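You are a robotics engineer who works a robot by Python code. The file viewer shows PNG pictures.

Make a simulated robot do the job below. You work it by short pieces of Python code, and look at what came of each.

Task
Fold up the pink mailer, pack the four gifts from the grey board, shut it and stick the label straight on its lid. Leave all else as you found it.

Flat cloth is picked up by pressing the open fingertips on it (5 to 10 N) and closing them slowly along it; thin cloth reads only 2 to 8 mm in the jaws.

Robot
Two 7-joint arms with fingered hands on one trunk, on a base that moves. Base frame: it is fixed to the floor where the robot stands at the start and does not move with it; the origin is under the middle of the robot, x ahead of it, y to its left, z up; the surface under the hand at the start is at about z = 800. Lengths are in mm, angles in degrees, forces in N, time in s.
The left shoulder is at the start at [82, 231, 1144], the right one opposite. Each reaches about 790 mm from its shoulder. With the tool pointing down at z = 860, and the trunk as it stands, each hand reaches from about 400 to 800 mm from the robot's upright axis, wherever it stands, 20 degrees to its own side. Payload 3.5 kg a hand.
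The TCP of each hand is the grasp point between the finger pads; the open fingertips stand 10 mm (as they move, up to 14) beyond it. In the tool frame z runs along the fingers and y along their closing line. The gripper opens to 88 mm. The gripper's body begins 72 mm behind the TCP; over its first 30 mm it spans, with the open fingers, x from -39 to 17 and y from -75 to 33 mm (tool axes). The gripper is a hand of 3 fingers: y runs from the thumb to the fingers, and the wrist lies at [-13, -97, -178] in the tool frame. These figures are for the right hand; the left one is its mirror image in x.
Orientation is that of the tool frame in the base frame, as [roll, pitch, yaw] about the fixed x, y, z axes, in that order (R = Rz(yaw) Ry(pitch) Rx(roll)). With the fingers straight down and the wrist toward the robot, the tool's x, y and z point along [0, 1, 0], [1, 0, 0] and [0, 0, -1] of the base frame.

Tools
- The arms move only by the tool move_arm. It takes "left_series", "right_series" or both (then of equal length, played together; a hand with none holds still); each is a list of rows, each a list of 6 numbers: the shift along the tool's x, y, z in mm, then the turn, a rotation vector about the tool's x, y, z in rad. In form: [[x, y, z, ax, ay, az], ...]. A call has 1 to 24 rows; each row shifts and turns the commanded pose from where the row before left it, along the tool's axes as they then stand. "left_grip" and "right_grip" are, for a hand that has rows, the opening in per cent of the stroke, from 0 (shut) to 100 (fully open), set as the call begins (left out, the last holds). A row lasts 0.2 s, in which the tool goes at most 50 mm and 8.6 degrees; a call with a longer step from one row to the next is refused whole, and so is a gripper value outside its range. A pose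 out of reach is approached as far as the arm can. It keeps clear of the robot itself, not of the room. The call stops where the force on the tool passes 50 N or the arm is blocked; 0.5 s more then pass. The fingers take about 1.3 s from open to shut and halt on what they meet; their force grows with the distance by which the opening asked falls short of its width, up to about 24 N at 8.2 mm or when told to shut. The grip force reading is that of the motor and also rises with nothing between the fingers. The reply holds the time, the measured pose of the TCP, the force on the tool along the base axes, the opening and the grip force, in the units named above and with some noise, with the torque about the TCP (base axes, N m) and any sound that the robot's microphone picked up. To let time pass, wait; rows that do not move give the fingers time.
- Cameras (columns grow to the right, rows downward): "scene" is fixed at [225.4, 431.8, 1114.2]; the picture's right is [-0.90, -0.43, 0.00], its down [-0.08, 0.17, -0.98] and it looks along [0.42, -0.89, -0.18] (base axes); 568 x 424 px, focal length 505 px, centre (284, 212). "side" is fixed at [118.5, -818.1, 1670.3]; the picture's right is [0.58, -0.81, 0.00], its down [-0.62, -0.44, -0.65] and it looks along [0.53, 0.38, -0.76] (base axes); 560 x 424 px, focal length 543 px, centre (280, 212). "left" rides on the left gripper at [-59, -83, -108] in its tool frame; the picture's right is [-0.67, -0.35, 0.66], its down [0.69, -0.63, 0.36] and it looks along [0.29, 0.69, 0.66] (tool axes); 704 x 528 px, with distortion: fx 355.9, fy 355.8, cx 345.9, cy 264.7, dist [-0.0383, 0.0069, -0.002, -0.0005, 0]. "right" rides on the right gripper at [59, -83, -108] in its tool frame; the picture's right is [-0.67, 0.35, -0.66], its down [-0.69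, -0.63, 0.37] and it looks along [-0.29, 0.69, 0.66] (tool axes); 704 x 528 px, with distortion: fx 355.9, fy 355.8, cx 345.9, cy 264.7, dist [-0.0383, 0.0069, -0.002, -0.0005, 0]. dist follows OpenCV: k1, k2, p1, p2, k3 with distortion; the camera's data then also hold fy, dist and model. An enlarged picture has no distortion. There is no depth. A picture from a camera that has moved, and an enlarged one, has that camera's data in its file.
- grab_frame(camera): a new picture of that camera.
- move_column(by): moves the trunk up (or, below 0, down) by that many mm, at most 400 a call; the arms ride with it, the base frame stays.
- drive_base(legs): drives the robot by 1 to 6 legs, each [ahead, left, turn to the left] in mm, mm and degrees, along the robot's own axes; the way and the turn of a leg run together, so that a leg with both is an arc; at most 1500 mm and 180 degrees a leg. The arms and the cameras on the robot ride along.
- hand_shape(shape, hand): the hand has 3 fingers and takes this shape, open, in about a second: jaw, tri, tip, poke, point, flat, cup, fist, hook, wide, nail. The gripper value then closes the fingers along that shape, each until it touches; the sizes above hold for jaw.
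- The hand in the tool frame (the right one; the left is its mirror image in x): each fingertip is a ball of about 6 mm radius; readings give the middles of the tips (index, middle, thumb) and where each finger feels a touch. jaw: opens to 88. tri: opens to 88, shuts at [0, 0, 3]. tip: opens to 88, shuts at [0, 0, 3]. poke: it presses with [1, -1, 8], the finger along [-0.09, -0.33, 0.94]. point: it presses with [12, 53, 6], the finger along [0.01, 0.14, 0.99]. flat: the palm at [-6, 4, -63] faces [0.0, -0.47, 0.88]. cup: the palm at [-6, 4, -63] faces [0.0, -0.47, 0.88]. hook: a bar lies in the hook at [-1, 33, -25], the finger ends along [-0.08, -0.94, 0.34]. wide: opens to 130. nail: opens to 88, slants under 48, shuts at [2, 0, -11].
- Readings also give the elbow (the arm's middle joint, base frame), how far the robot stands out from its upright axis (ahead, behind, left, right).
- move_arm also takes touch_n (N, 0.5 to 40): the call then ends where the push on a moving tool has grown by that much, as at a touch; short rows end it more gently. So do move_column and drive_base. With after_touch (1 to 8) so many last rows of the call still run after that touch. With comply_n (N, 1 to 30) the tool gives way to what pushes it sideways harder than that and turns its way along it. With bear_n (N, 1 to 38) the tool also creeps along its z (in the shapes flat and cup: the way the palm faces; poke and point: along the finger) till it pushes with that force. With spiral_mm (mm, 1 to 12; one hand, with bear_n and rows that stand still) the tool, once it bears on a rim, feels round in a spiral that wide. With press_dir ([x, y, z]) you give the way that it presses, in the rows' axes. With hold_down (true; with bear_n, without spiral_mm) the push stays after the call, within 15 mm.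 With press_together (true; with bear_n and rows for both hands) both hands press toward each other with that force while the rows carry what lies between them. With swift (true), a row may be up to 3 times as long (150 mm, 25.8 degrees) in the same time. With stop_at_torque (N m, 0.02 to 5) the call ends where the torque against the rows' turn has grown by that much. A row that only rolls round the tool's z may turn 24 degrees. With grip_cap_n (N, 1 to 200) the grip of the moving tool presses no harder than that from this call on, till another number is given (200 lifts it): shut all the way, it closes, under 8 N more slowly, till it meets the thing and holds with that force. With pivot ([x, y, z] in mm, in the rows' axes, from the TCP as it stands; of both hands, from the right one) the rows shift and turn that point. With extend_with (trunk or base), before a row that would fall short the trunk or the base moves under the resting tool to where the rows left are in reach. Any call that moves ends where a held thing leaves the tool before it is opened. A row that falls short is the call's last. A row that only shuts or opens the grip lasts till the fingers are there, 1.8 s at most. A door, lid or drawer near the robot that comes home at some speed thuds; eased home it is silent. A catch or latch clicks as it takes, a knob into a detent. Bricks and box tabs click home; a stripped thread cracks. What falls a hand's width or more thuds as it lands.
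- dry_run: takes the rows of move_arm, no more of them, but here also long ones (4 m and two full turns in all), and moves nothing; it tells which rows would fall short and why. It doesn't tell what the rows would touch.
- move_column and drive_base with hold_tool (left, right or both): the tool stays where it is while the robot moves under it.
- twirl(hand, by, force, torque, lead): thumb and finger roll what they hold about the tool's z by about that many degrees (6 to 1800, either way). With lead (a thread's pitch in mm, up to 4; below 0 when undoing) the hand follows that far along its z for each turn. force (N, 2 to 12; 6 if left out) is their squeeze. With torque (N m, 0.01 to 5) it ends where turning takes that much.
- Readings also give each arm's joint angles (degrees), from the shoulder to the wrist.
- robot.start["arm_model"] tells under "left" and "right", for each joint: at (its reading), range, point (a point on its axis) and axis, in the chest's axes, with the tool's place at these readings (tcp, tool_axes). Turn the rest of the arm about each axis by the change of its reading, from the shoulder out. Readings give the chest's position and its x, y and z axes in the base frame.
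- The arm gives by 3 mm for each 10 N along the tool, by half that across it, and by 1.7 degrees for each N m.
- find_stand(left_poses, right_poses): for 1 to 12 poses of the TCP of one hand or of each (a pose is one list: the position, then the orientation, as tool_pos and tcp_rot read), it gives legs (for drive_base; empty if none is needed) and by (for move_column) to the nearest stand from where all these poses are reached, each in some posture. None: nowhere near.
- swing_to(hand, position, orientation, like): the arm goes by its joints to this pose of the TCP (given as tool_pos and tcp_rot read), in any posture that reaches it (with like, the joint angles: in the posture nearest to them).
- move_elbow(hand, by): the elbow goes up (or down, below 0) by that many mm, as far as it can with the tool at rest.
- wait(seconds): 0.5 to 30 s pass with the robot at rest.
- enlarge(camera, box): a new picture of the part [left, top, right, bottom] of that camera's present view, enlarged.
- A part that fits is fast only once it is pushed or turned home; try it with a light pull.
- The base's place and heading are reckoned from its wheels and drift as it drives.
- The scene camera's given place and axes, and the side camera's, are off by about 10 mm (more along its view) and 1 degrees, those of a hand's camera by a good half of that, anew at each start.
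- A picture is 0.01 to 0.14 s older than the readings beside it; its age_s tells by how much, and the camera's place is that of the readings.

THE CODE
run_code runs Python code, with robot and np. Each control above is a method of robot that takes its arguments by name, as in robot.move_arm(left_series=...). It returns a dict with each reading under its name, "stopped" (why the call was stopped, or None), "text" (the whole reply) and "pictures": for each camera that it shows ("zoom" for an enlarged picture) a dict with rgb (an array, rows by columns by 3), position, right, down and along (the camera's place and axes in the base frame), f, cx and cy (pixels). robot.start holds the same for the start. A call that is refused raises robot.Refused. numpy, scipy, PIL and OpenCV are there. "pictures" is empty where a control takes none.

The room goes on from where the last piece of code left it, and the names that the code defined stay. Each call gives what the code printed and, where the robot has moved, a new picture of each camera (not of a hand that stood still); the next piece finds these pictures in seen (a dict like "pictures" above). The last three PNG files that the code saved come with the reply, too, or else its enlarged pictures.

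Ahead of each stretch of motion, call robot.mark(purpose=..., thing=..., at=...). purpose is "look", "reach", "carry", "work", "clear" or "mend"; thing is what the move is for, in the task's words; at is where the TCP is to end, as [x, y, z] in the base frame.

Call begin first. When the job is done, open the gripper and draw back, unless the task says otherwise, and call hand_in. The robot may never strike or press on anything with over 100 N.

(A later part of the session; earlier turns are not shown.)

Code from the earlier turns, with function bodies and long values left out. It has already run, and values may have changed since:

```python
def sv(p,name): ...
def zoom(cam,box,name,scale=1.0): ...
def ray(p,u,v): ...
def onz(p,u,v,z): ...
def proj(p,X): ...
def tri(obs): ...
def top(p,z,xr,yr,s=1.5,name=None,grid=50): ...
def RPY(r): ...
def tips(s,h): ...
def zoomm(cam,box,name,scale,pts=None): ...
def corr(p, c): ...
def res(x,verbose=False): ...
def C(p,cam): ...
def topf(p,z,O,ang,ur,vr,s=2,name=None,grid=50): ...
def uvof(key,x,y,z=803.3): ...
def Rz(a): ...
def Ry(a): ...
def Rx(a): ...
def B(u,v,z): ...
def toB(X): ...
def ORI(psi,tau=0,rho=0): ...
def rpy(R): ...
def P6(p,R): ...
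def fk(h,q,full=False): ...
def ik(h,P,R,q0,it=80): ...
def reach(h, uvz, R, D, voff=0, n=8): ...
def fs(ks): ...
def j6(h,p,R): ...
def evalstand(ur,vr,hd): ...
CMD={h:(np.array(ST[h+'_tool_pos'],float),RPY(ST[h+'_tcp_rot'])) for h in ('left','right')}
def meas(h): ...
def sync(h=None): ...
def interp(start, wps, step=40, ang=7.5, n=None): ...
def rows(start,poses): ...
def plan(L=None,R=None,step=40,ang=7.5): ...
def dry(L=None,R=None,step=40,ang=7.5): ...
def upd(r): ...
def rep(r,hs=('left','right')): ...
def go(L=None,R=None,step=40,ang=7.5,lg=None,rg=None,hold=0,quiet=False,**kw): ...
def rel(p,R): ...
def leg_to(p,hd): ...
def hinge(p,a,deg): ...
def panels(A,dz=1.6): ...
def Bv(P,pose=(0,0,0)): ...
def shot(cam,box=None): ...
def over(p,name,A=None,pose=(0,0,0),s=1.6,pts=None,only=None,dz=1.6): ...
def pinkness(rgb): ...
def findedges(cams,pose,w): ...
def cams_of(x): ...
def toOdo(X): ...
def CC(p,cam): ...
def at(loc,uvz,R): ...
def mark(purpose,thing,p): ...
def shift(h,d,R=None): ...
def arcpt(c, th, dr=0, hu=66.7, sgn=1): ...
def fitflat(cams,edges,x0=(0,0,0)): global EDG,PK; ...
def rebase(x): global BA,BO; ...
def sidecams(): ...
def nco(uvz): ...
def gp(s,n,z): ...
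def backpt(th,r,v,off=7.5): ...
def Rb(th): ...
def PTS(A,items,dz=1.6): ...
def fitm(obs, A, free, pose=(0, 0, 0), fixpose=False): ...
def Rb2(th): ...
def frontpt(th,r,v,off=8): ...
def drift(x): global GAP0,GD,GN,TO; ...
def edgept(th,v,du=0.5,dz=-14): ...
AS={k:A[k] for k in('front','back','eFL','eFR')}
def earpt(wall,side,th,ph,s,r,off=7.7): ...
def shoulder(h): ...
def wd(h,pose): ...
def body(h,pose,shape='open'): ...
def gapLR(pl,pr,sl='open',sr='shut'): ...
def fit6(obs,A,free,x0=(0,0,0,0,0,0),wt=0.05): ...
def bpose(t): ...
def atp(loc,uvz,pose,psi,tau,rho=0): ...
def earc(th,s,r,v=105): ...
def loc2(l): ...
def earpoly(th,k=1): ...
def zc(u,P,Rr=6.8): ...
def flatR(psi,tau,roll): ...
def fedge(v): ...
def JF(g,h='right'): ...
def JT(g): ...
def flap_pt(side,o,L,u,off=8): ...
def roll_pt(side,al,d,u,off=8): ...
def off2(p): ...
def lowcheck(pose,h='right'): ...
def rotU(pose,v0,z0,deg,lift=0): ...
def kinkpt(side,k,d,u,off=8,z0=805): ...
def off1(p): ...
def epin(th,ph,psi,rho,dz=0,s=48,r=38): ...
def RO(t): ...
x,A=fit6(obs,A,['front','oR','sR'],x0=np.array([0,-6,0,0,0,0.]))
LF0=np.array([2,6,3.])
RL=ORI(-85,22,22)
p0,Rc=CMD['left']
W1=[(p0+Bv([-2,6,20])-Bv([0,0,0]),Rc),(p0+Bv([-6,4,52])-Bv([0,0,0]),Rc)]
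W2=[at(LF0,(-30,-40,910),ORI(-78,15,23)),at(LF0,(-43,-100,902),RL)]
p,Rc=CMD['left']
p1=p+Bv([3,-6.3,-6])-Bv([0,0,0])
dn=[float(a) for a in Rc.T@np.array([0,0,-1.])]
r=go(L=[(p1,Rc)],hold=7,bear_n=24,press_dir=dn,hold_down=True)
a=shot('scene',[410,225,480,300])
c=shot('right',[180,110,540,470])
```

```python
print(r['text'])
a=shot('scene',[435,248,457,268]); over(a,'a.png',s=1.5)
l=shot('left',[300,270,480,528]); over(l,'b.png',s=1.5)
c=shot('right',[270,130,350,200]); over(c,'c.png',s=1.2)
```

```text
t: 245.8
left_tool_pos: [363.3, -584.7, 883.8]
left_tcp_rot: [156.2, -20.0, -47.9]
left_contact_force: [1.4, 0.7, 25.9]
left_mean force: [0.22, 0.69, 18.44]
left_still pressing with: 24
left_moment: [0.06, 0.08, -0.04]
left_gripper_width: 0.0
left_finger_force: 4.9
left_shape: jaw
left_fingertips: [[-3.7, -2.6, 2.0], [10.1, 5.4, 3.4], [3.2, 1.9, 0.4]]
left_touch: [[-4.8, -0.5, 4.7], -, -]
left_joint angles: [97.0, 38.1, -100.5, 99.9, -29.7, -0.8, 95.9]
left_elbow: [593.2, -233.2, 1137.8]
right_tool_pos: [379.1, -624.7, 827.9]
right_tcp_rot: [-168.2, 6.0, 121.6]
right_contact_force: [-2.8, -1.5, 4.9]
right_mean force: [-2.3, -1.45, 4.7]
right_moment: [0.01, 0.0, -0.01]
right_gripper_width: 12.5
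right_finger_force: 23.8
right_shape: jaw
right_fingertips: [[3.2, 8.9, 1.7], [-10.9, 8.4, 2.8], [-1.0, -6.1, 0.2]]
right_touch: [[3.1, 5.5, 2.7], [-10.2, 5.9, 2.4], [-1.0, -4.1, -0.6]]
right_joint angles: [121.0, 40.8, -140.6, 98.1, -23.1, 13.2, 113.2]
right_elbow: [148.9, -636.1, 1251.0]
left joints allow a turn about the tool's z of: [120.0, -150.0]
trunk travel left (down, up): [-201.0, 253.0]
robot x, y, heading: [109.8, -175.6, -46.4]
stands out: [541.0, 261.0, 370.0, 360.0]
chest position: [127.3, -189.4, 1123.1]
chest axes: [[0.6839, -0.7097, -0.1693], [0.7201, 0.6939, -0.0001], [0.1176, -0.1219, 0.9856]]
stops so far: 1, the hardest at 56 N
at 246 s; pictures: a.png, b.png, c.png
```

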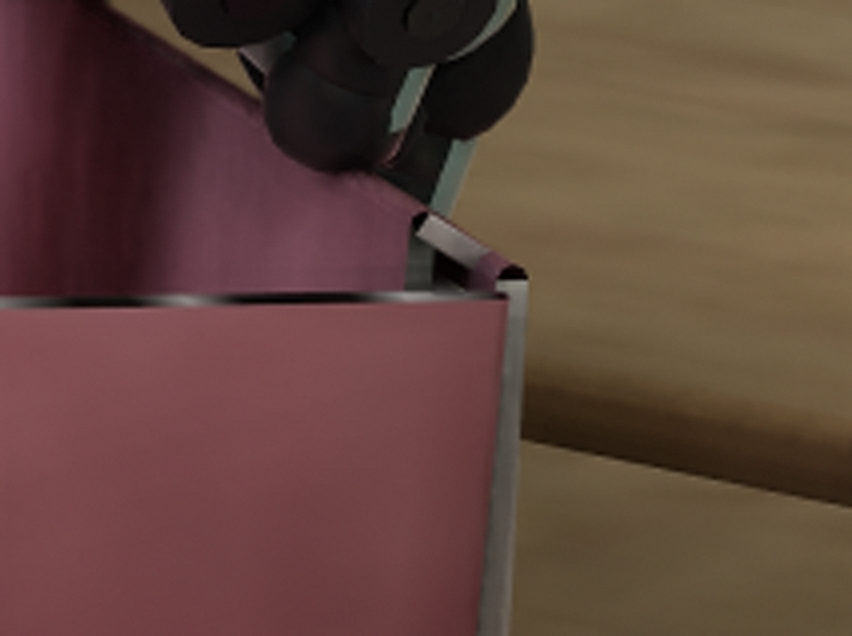

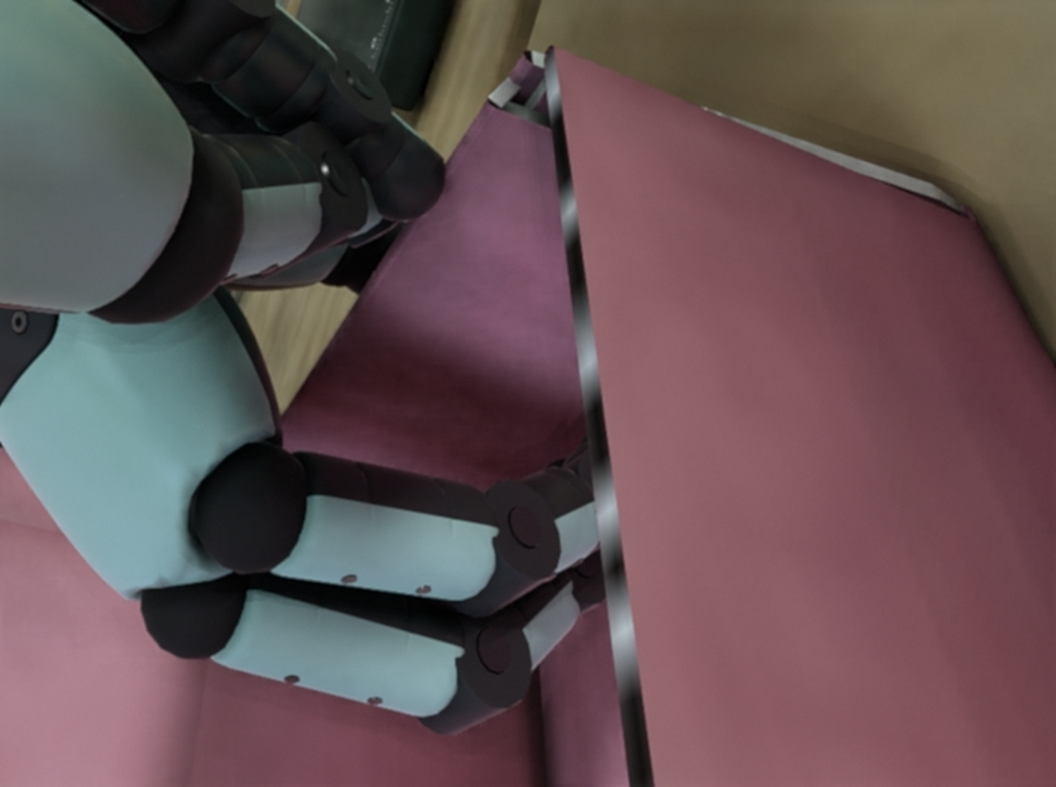

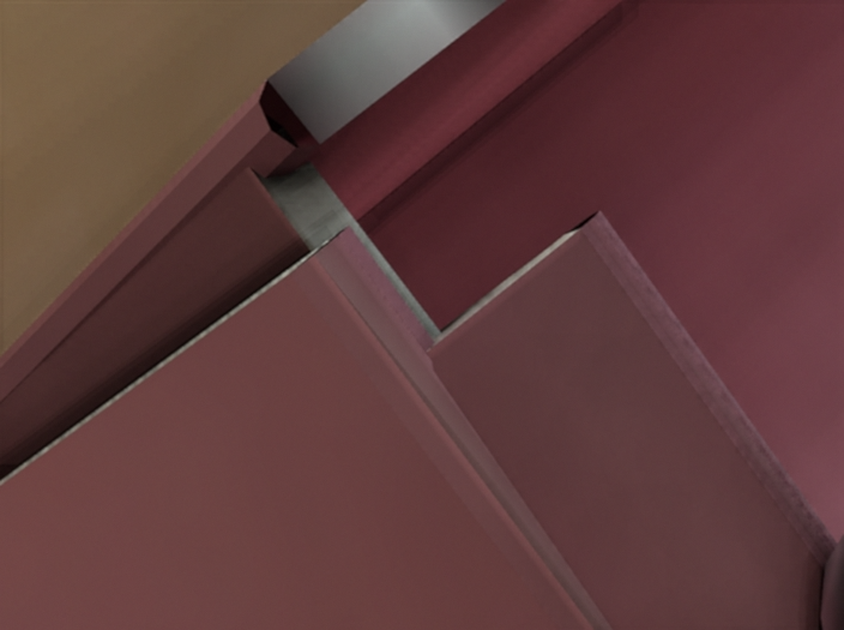

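```python
mark('work','tabs of the right inner wall',CMD['right'][0])
r=go(R=[CMD['right']],hold=4,rg=0,grip_cap_n=8)
rep(r,['left'])
a=shot('scene',[435,248,457,268]); over(a,'a.png',s=1.2)
```

```text
t 247.2 stopped: None
right B [  -1.6 -101.9  828.6] cmdErr [-1.  -0.5  0.9] 0.3 F [ 1.2 -1.1  4.6] w 9.2 ff 8.1 q [121, 41, -141, 98, -23, 13, 113]
   tips [[-6.5, -94.2, 823.2], [9.3, -93.6, 825.3], [0.2, -111.3, 828.2]] elbow [-104. -312. 1250.]
  >> left_touch: [[-4.5, -0.8, 4.4], -, -]
  >> right_touch: [[5.0, 6.1, 3.4], [-8.6, 5.0, 2.5], [-1.4, -5.6, 0.9]]
  >> right joints allow a turn about the tool's z of: [10.0, -160.0]
  >> stops so far: 1, the hardest at 56 N
t 247.2 stopped: None
left B [-43.8 -97.9 883.6] cmdErr [ 0.1 -0.  -0.2] 0.1 F [-0.8 -0.  23.2] w 0.0 ff 5.1 q [97, 38, -101, 100, -30, -1, 96]
   tips [[-46.6, -97.0, 879.6], [-32.8, -101.8, 886.2], [-40.5, -99.1, 885.1]] elbow [-239.  267. 1138.]
  >> left_touch: [[-4.5, -0.8, 4.4], -, -]
  >> right_touch: [[5.0, 6.1, 3.4], [-8.6, 5.0, 2.5], [-1.4, -5.6, 0.9]]
  >> right joints allow a turn about the tool's z of: [10.0, -160.0]
  >> stops so far: 1, the hardest at 56 N
at 247 s; pictures: scene, right, side, a.png
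```

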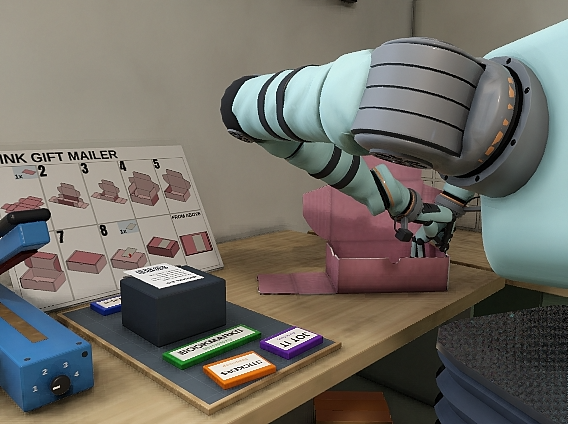

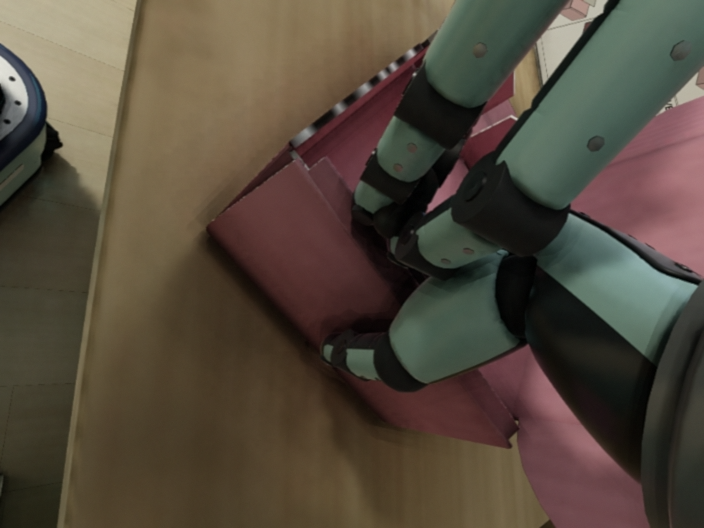

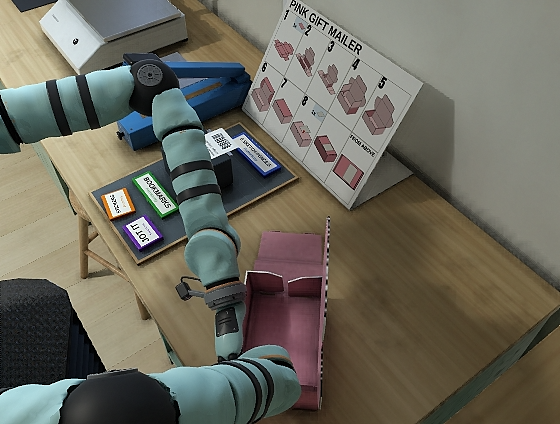

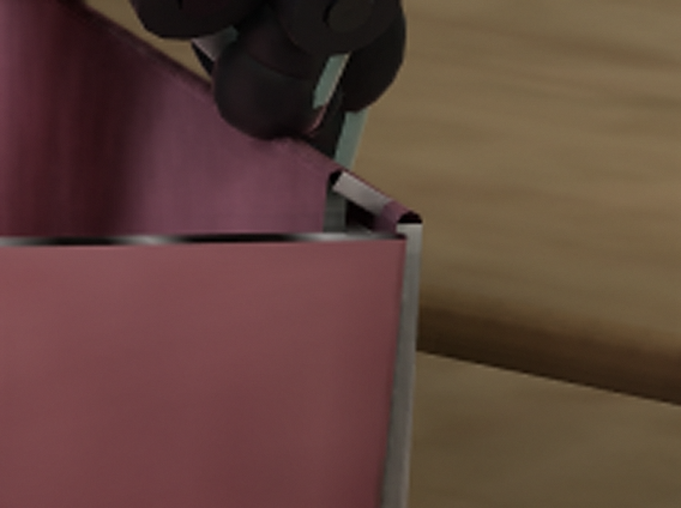

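```python
sync('left')
LI=np.array([-3.7,-2.0,2.0])
RL2=ORI(-113,22,18)
P1=at(LI,(-47,-98,894),ORI(-95,22,21)); P2=at(LI,(-47,-98,895),RL2)
a_,ra=body('left',P2,'shut'); b_,rb=body('right',meas('right'),'shut')
D=np.linalg.norm(a_[:,None]-b_[None],axis=2)-ra[:,None]-rb[None]; print(D.min(0).round(0),wd('left',P2)); print(toB(a_).round(0))
d=dry(L=[P1,P2])
```

```text
[15. 41.  9. -0. 13. 13. 54. 35. 33.] 506.334856668325
[[ -85.   35.  946.]
 [ -23.   59. 1023.]
 [ -35.    1.  990.]
 [ -51.  -59.  973.]
 [ -61.  -92.  960.]
 [ -40.  -45.  934.]
 [ -44. -101.  896.]
 [ -56. -107.  929.]
 [ -40.  -70.  912.]]
every row is in reach
left fingertips at the last pose, as now bent (base frame): [[361.0, -583.0, 885.0], [357.0, -597.0, 890.0], [359.0, -589.0, 890.0]]
at 247 s; pictures: scene, side
```

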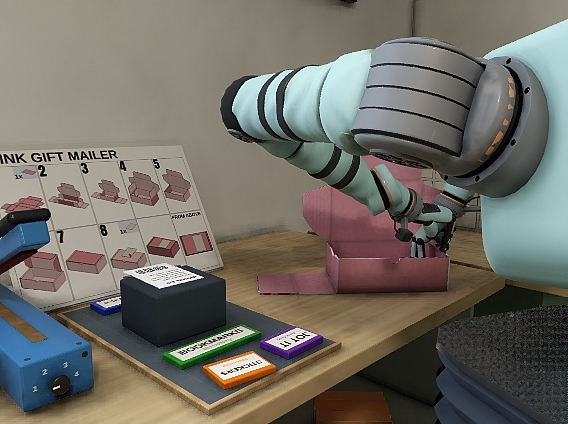

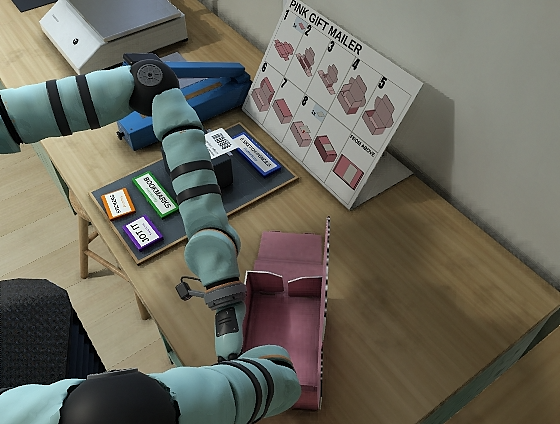

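```python
RL2=ORI(-110,22,21)
P1=at(LI,(-49,-98,894),ORI(-92,22,22)); P2=at(LI,(-51,-98,895),RL2)
mark('mend','tabs of the right inner wall',P2[0])
r=go(L=[P1,P2])
rep(r,['right'])
l=shot('left'); over(l,'a.png',s=1.3)
uv=proj(l,B(-35,-98,804)[None])[0]; print(uv)
l2=shot('left',[uv[0]-70,uv[1]-70,uv[0]+70,uv[1]+50]); over(l2,'b.png',s=1.3)
a=shot('scene',[435,248,457,268]); over(a,'c.png',s=1.2)
```

```text
t 248.6 stopped: None
left B [ -48.4 -101.8  890.2] cmdErr [ 0.3 -2.3 -8.5] 0.3 F [ 0.2  0.1 -0.6] w 0.0 ff 13.8 q [89, 34, -86, 82, -40, 44, 66]
   tips [[-50.5, -99.7, 886.3], [-40.0, -110.0, 892.6], [-45.8, -104.2, 891.5]] elbow [-240.  259. 1096.]
  >> right_touch: [[4.6, 6.5, 4.7], [-8.8, 5.5, 2.3], [-0.6, -5.6, 1.4]]
  >> left joints allow a turn about the tool's z of: [140.0, -150.0]
  >> stops so far: 1, the hardest at 56 N
t 248.6 stopped: None
right B [  -1.6 -102.7  827.4] cmdErr [-1.  -1.3 -0.3] 0.3 F [-0.3 -1.4  3.4] w 10.2 ff 8.2 q [121, 41, -141, 99, -23, 13, 114]
   tips [[-6.8, -92.9, 822.2], [7.8, -93.0, 824.5], [0.1, -112.1, 827.0]] elbow [-101. -308. 1252.]
  >> right_touch: [[4.6, 6.5, 4.7], [-8.8, 5.5, 2.3], [-0.6, -5.6, 1.4]]
  >> left joints allow a turn about the tool's z of: [140.0, -150.0]
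  >> stops so far: 1, the hardest at 56 N
[503.9 418.3]
at 249 s; pictures: scene, left, side, a.png, b.png, c.png
```

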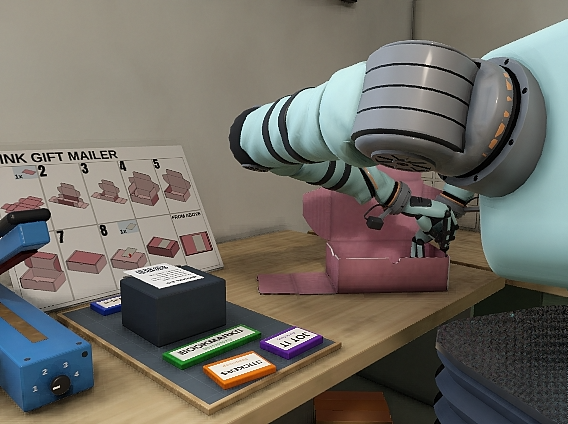

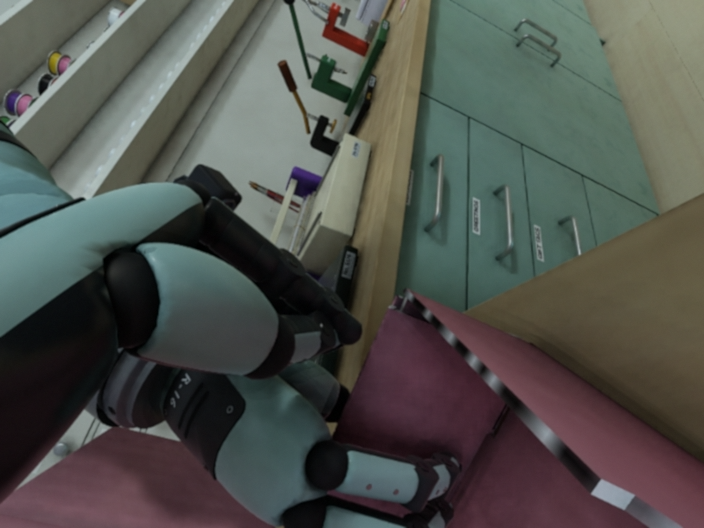

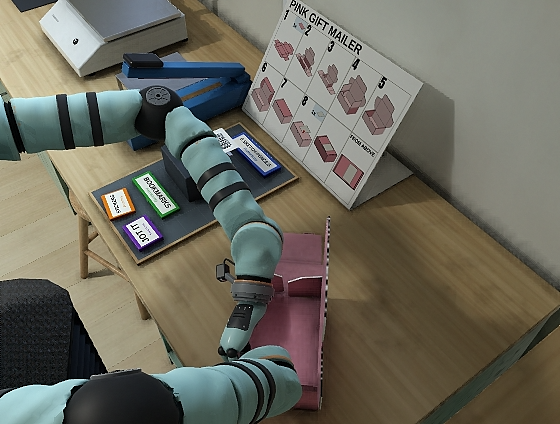

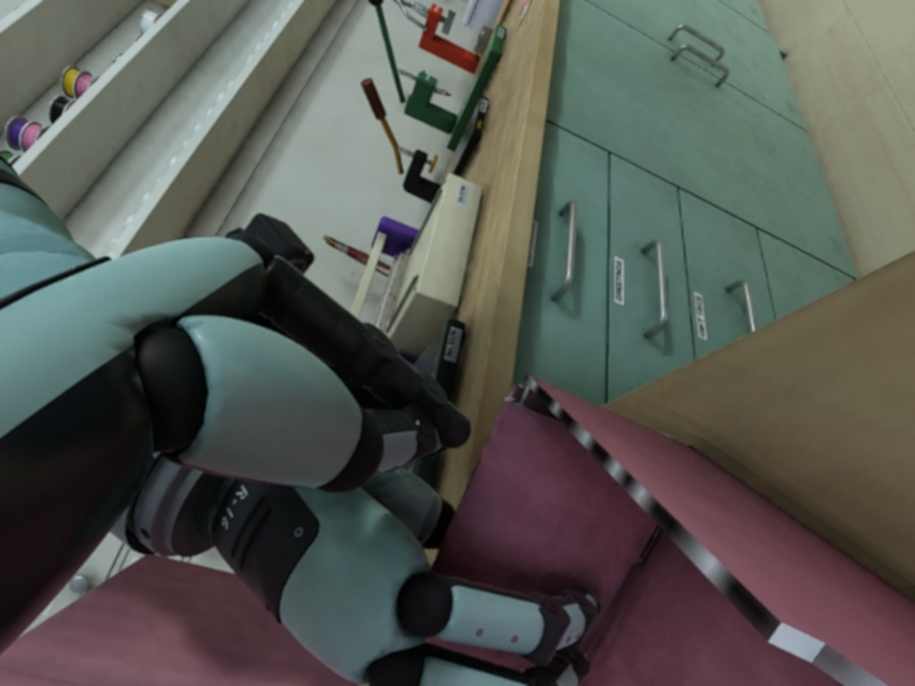

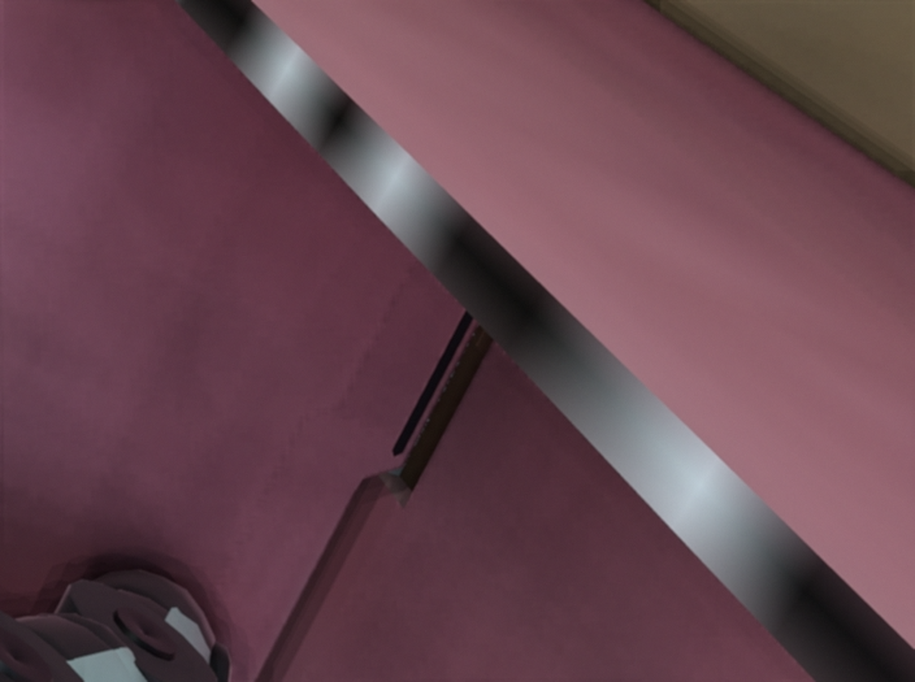

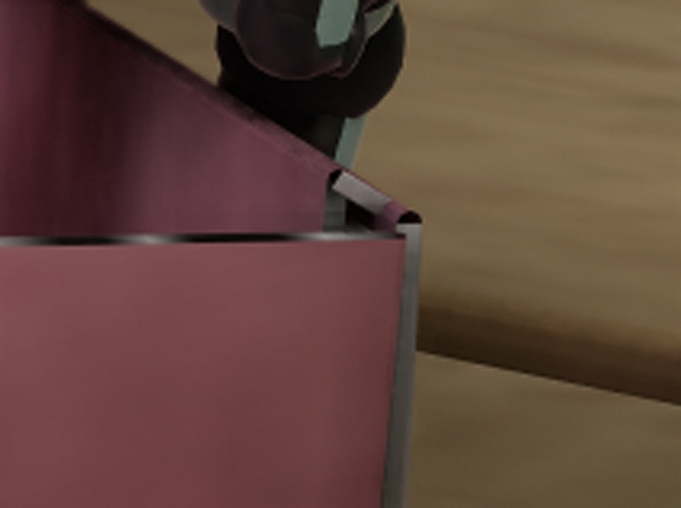

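```python
mark('mend','tabs of the right inner wall',CMD['right'][0])
r=go(R=[CMD['right']],hold=1,rg=14)
l2=shot('left',[uv[0]-70,uv[1]-70,uv[0]+70,uv[1]+50]); over(l2,'b.png',s=1.3)
a=shot('scene',[435,248,457,268]); over(a,'c.png',s=1.2)
rep(r,['left'])
```

```text
t 249.6 stopped: None
right B [  -1.2 -101.8  826. ] cmdErr [-0.6 -0.4 -1.7] 0.3 F [0.4 1.2 0.7] w 12.3 ff 0.0 q [121, 41, -141, 99, -23, 13, 114]
   tips [[-5.9, -92.1, 820.5], [8.4, -91.3, 822.9], [0.5, -112.8, 826.5]] elbow [-101. -309. 1250.]
  >> right_touch: [[5.1, 7.6, 3.8], [-9.0, 5.6, 3.6], [-1.5, -5.2, 1.4]]
  >> right joints allow a turn about the tool's z of: [10.0, -130.0]
  >> stops so far: 1, the hardest at 56 N
t 249.6 stopped: None
left B [ -48.  -101.4  890. ] cmdErr [ 0.6 -1.9 -8.7] 0.2 F [ 0.  -0.4 -0.3] w 0.0 ff 22.5 q [89, 34, -86, 82, -40, 44, 66]
   tips [[-50.9, -98.8, 885.1], [-40.7, -109.3, 891.0], [-47.0, -104.3, 891.5]] elbow [-240.  259. 1096.]
  >> right_touch: [[5.1, 7.6, 3.8], [-9.0, 5.6, 3.6], [-1.5, -5.2, 1.4]]
  >> right joints allow a turn about the tool's z of: [10.0, -130.0]
  >> stops so far: 1, the hardest at 56 N
at 251 s; pictures: scene, right, side, b.png, c.png
```

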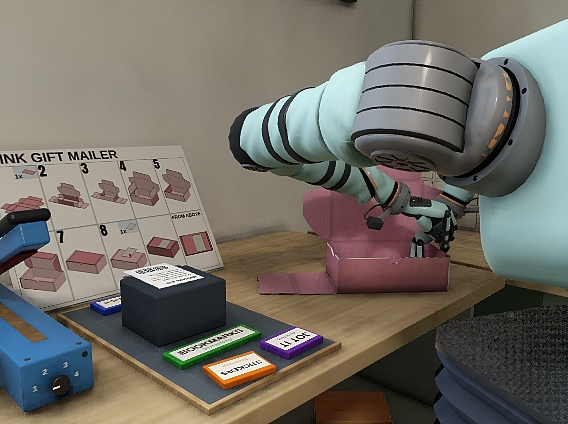

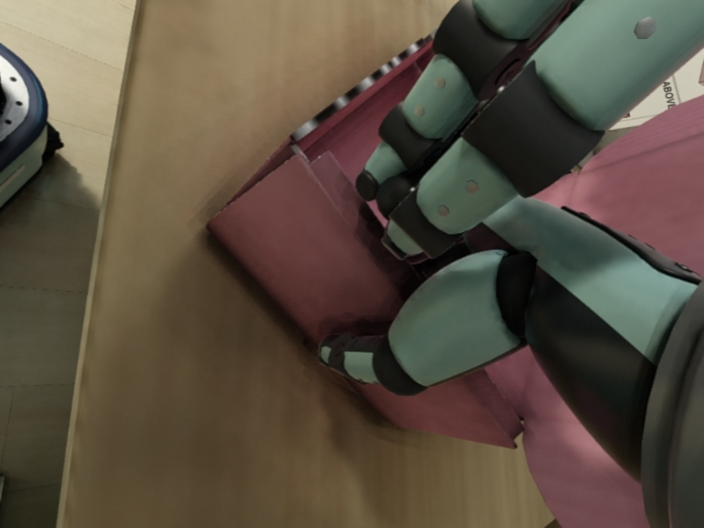

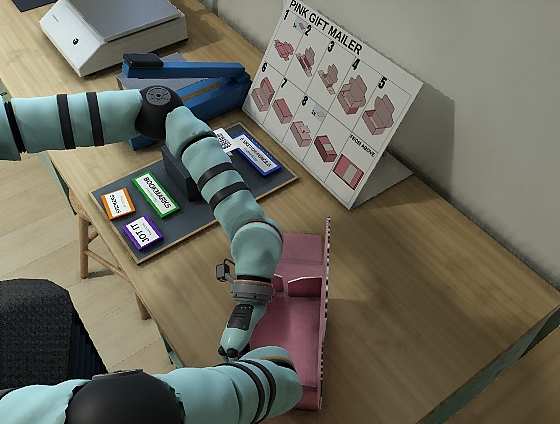

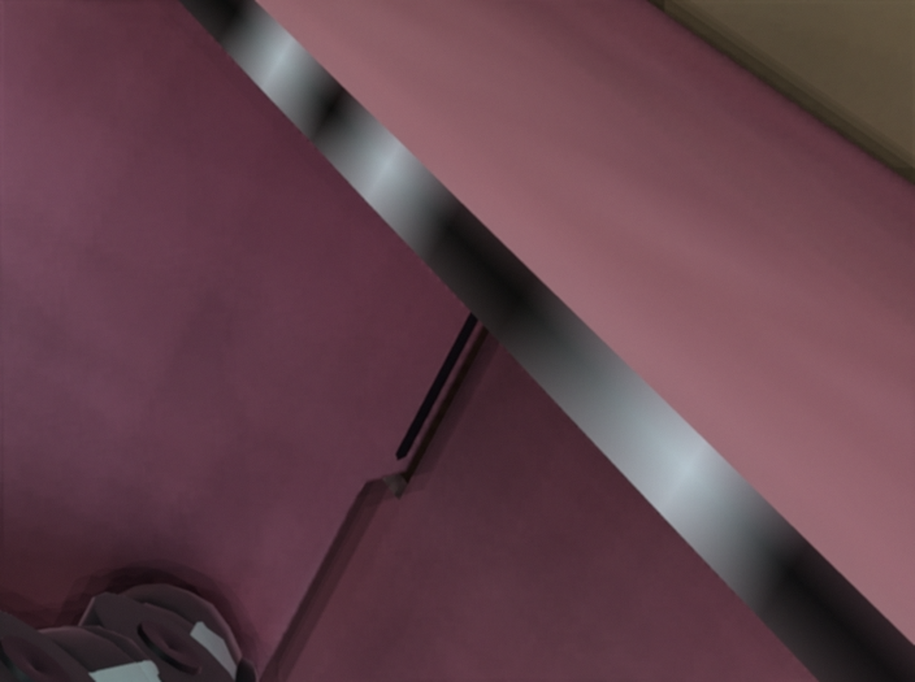

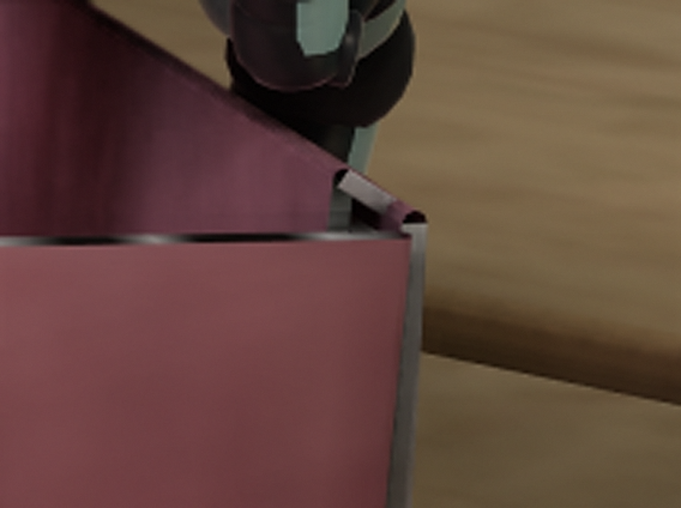

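```python
p,Rc=CMD['left']
dn=[float(a) for a in Rc.T@np.array([0,0,-1.])]
mark('work','top of the right side wall',meas('left')[0]-[0,0,8])
r=go(L=[(p,Rc)],hold=6,bear_n=22,press_dir=dn,hold_down=True)
rep(r,['right'])
l2=shot('left',[uv[0]-80,uv[1]-70,uv[0]+60,uv[1]+50]); over(l2,'b.png',s=1.3)
a=shot('scene',[435,248,457,268]); over(a,'c.png',s=1.2)
```

```text
t 253.1 stopped: None
left B [ -47.5 -101.8  883.2] cmdErr [  1.2  -2.3 -15.5] 0.1 F [ 4.3 -1.9 22.1] w 0.0 ff 4.6 q [88, 33, -86, 81, -40, 44, 65]
   tips [[-51.7, -100.8, 878.6], [-39.4, -108.7, 883.8], [-46.8, -105.4, 884.4]] elbow [-239.  258. 1091.]
  >> left_touch: [[-6.7, -0.7, 4.3], -, -]
  >> right_touch: [[5.3, 5.9, 3.3], -, [-0.9, -4.4, 1.0]]
  >> left joints allow a turn about the tool's z of: [110.0, -150.0]
  >> stops so far: 1, the hardest at 56 N
t 253.1 stopped: None
right B [  -1.  -102.   825.4] cmdErr [-0.3 -0.6 -2.3] 0.3 F [ 0.   0.1 -0.6] w 11.0 ff 0.0 q [121, 41, -141, 98, -23, 13, 113]
   tips [[-6.1, -92.7, 819.9], [8.7, -91.5, 822.3], [0.9, -111.8, 825.7]] elbow [-103. -309. 1250.]
  >> left_touch: [[-6.7, -0.7, 4.3], -, -]
  >> right_touch: [[5.3, 5.9, 3.3], -, [-0.9, -4.4, 1.0]]
  >> left joints allow a turn about the tool's z of: [110.0, -150.0]
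  >> stops so far: 1, the hardest at 56 N
at 254 s; pictures: scene, left, side, b.png, c.png
```

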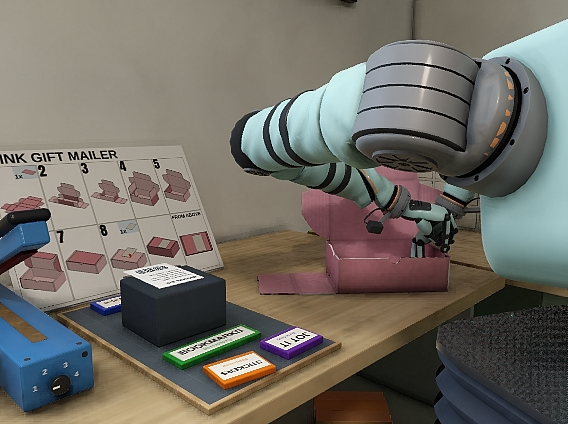

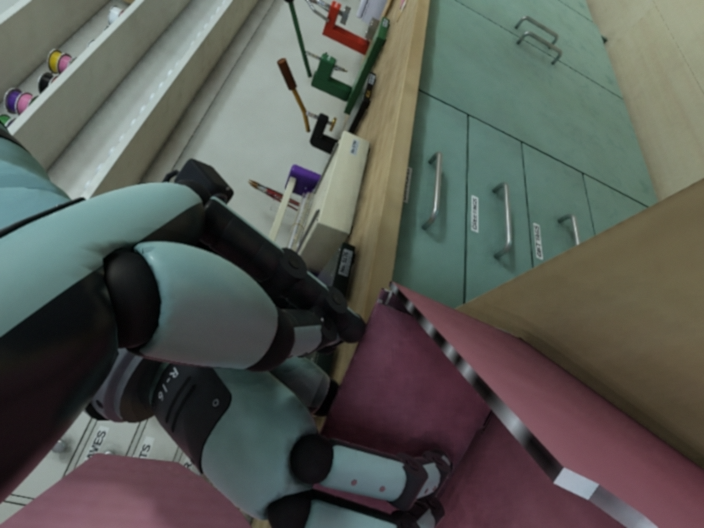

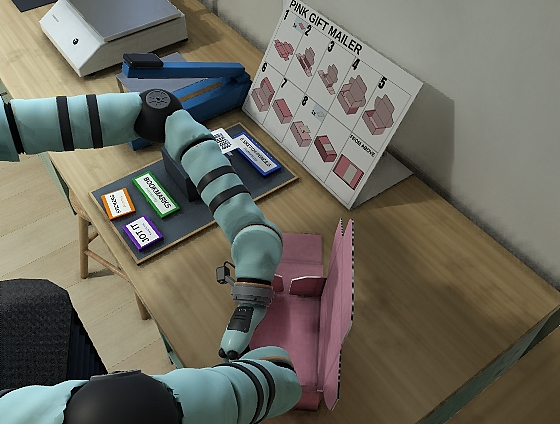

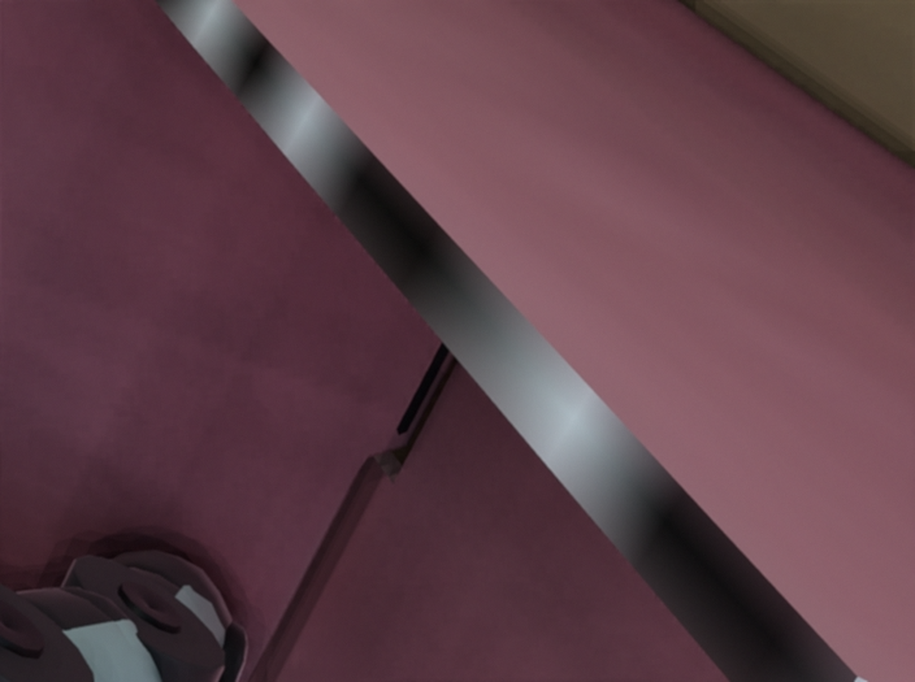

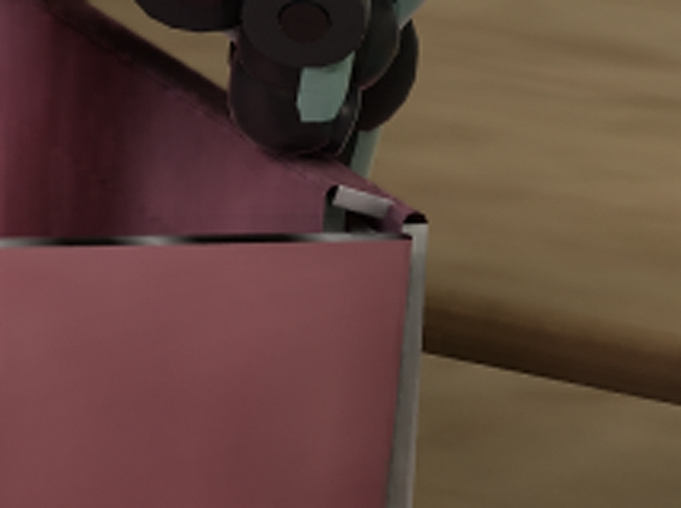

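```python
A=dict(AS); A.update(back=82,oR=91,sR=74,iR=105,eBL=88,front=85)
pz=(0,3,0)
b=shot('side',[220,200,400,424]); over(b,'a.png',A,pose=pz,s=2,only=['front','floor','back','lid','tuck','w','eBL','eFL'])
c=shot('right',[430,330,600,500]); over(c,'b.png',s=1.3)
a=shot('scene',[300,220,400,300]); over(a,'c.png',A,pose=pz,s=1.5,only=['front','floor','back','eBL','eFL'])
```

```text
at 258 s; pictures: a.png, b.png, c.png
```

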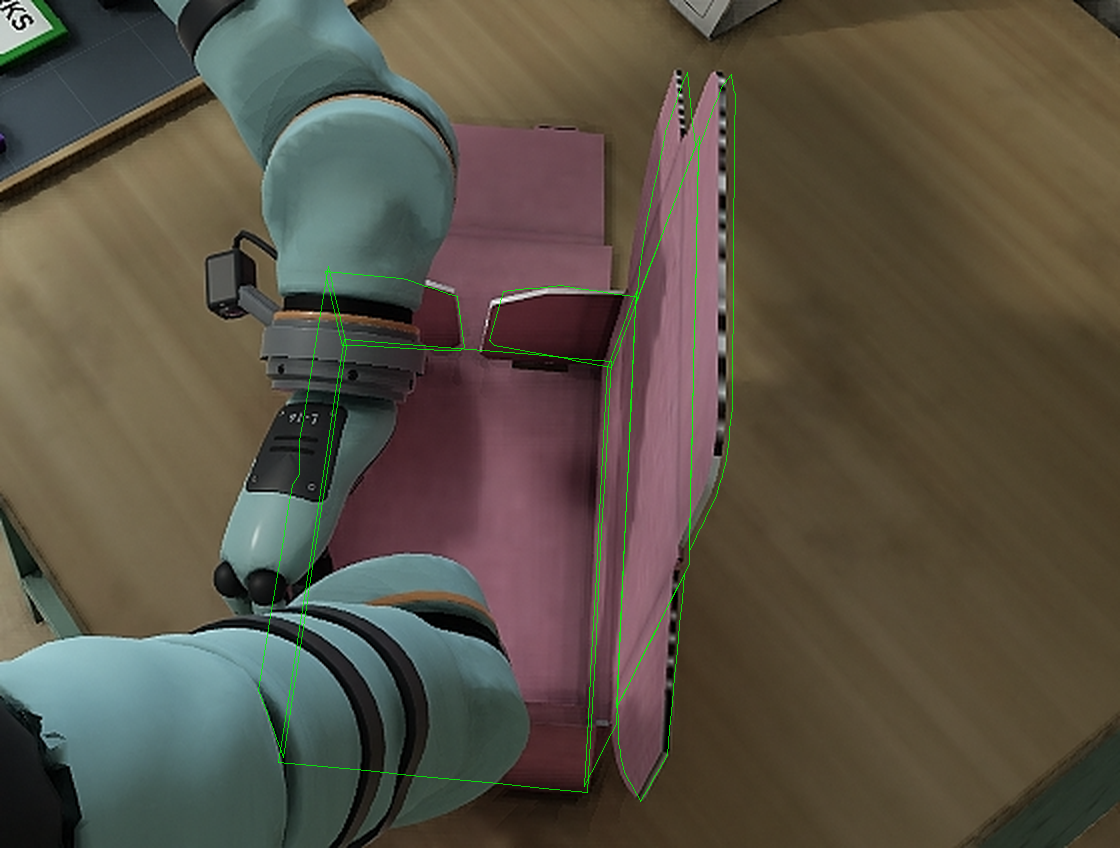

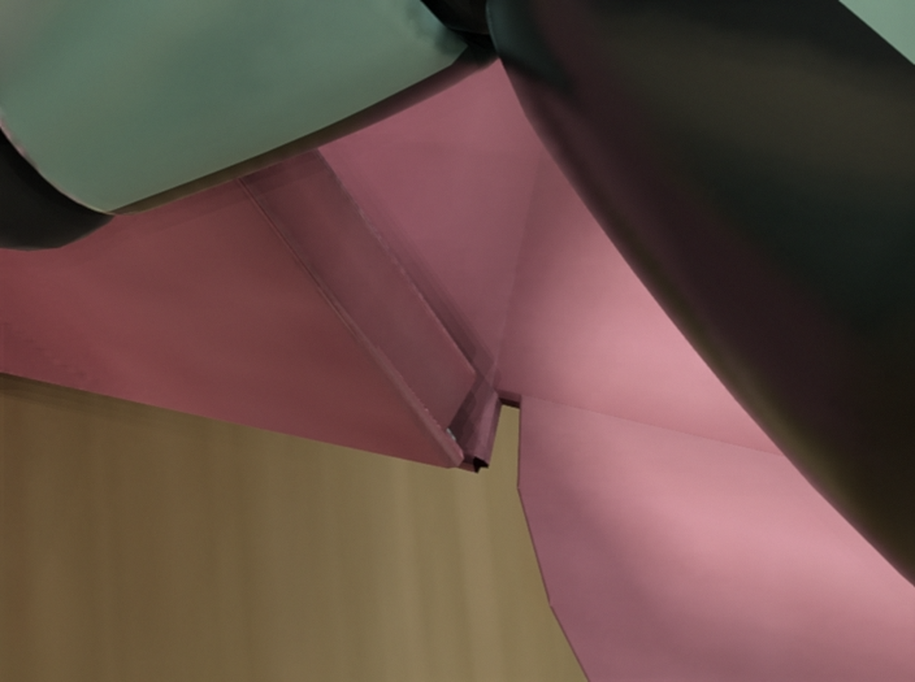

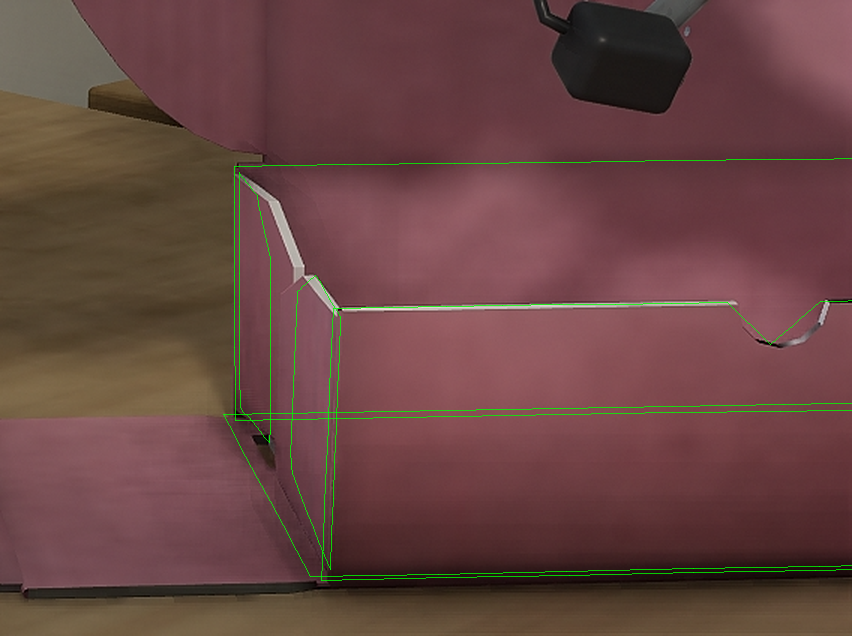

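```python
p,Rc=CMD['left']
mark('work','top of the right side wall',p+Bv([1,3.5,-2])-Bv([0,0,0]))
r=go(L=[(p+Bv([0,0.5,9])-Bv([0,0,0]),Rc),(p+Bv([1,4,10])-Bv([0,0,0]),Rc)])
r=go(L=[CMD['left']],hold=6,bear_n=28,press_dir=dn,hold_down=True)
rep(r,['right'])
l2=shot('left',[uv[0]-80,uv[1]-70,uv[0]+60,uv[1]+50]); over(l2,'b.png',s=1.3)
a=shot('scene',[435,248,457,268]); over(a,'c.png',s=1.2)
```

```text
t 259.0 stopped: None
left B [-45.4 -96.4 885.2] cmdErr [ 1.1  1.5 -8. ] 0.5 F [ 0.1 -3.   2.1] w 0.0 ff 4.8 q [89, 34, -86, 82, -40, 44, 66]
   tips [[-49.5, -94.3, 881.4], [-37.3, -103.3, 885.8], [-44.8, -100.0, 886.4]] elbow [-236.  259. 1093.]
  >> right_touch: [[4.4, 6.3, 2.3], [-8.3, 5.7, 4.4], [-0.5, -3.2, 0.7]]
  >> left joints allow a turn about the tool's z of: [140.0, -150.0]
  >> stops so far: 1, the hardest at 56 N
t 260.8 stopped: None
left B [-46.4 -97.8 883. ] cmdErr [  0.1   0.1 -10.2] 0.3 F [ 2.4 -0.6 26.4] w 0.0 ff 5.1 q [88, 33, -86, 81, -40, 45, 64]
   tips [[-50.0, -96.1, 878.6], [-38.3, -104.7, 883.6], [-45.8, -101.4, 884.2]] elbow [-236.  260. 1088.]
  >> left_touch: [[-8.0, -0.2, 5.7], -, -]
  >> right_touch: [[5.9, 5.9, 5.3], -, [-1.3, -4.5, 0.4]]
  >> left joints allow a turn about the tool's z of: [110.0, -150.0]
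  >> heard: click, click
  >> stops so far: 1, the hardest at 56 N
t 260.8 stopped: None
right B [  -1.3 -102.2  825.2] cmdErr [-0.7 -0.8 -2.5] 0.3 F [ 0.3  1.2 -0.8] w 11.6 ff 0.1 q [121, 41, -140, 98, -23, 13, 113]
   tips [[-5.1, -92.6, 819.8], [7.8, -91.2, 822.3], [0.7, -111.9, 825.6]] elbow [-103. -311. 1251.]
  >> left_touch: [[-8.0, -0.2, 5.7], -, -]
  >> right_touch: [[5.9, 5.9, 5.3], -, [-1.3, -4.5, 0.4]]
  >> left joints allow a turn about the tool's z of: [110.0, -150.0]
  >> heard: click, click
  >> stops so far: 1, the hardest at 56 N
at 262 s; pictures: scene, left, side, b.png, c.png
```

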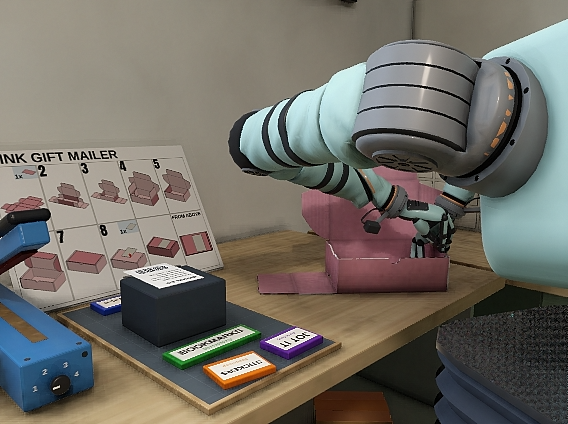

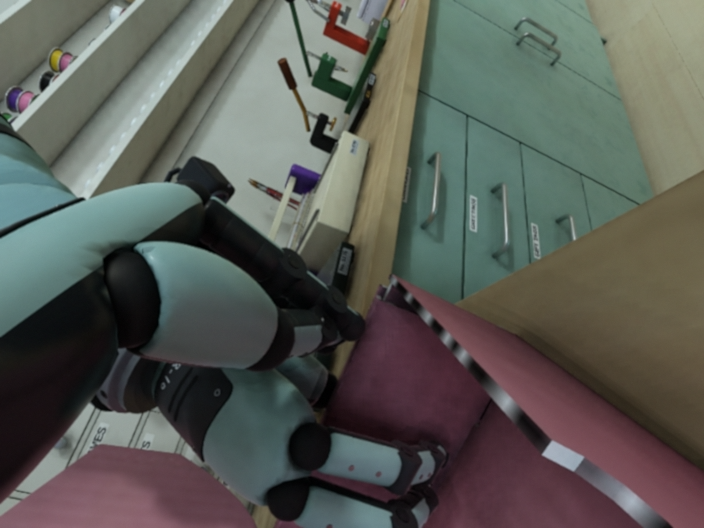

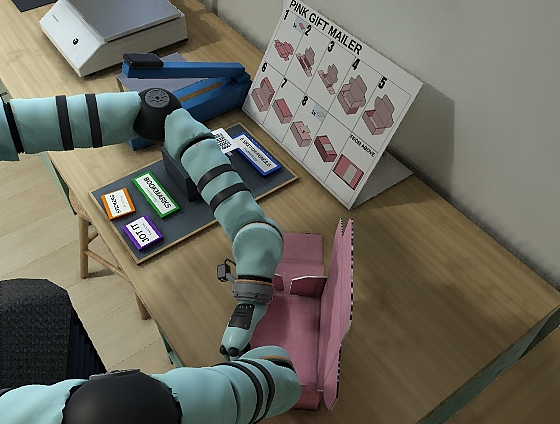

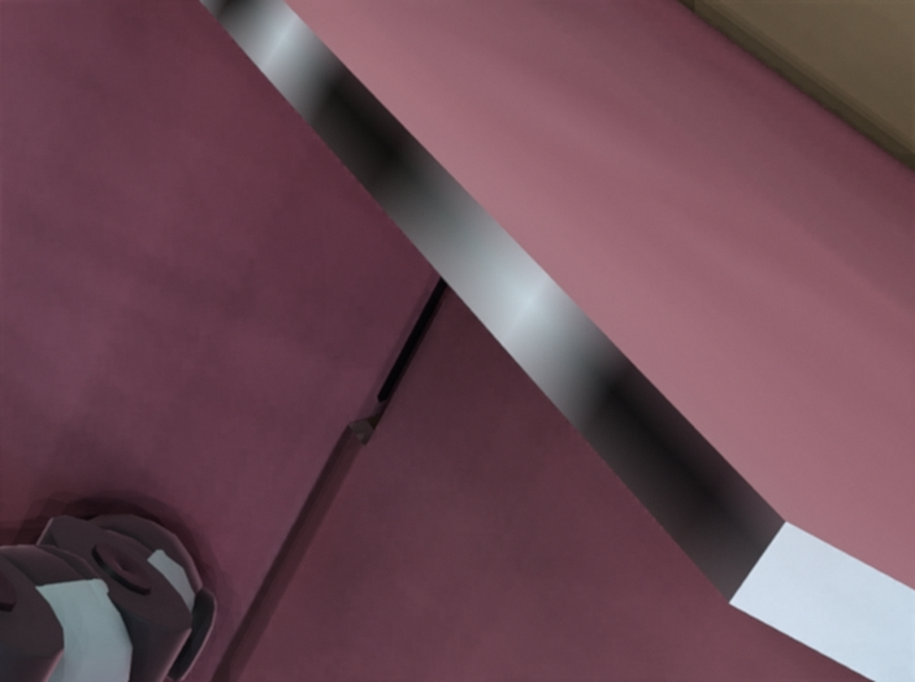

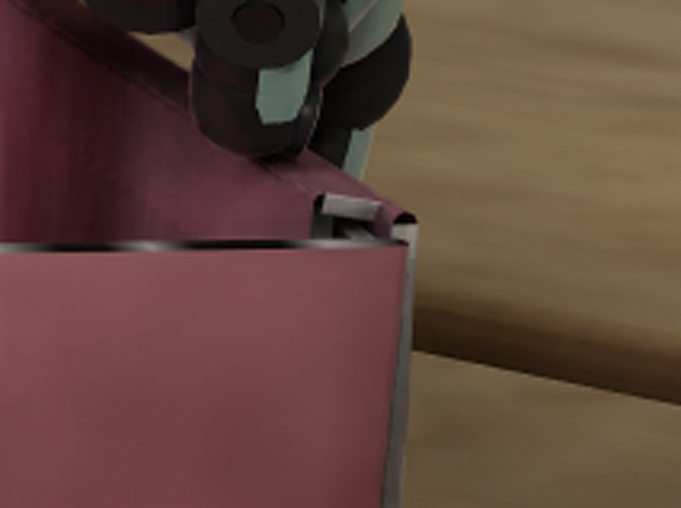

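```python
A=dict(AS); A.update(back=84,oR=91,sR=86,iR=93,eBL=91,eFL=91,front=84)
pz=(0,3.5,0)
a=shot('scene',[240,200,480,320]); over(a,'a.png',A,pose=pz,s=2.2,only=['front','floor','back','oR','oL','iL'])
b=shot('side',[220,200,400,424]); over(b,'b.png',A,pose=pz,s=2,only=['front','floor','back','lid','tuck','w','oL','iL','slot'])
```

```text
at 265 s; pictures: a.png, b.png
```

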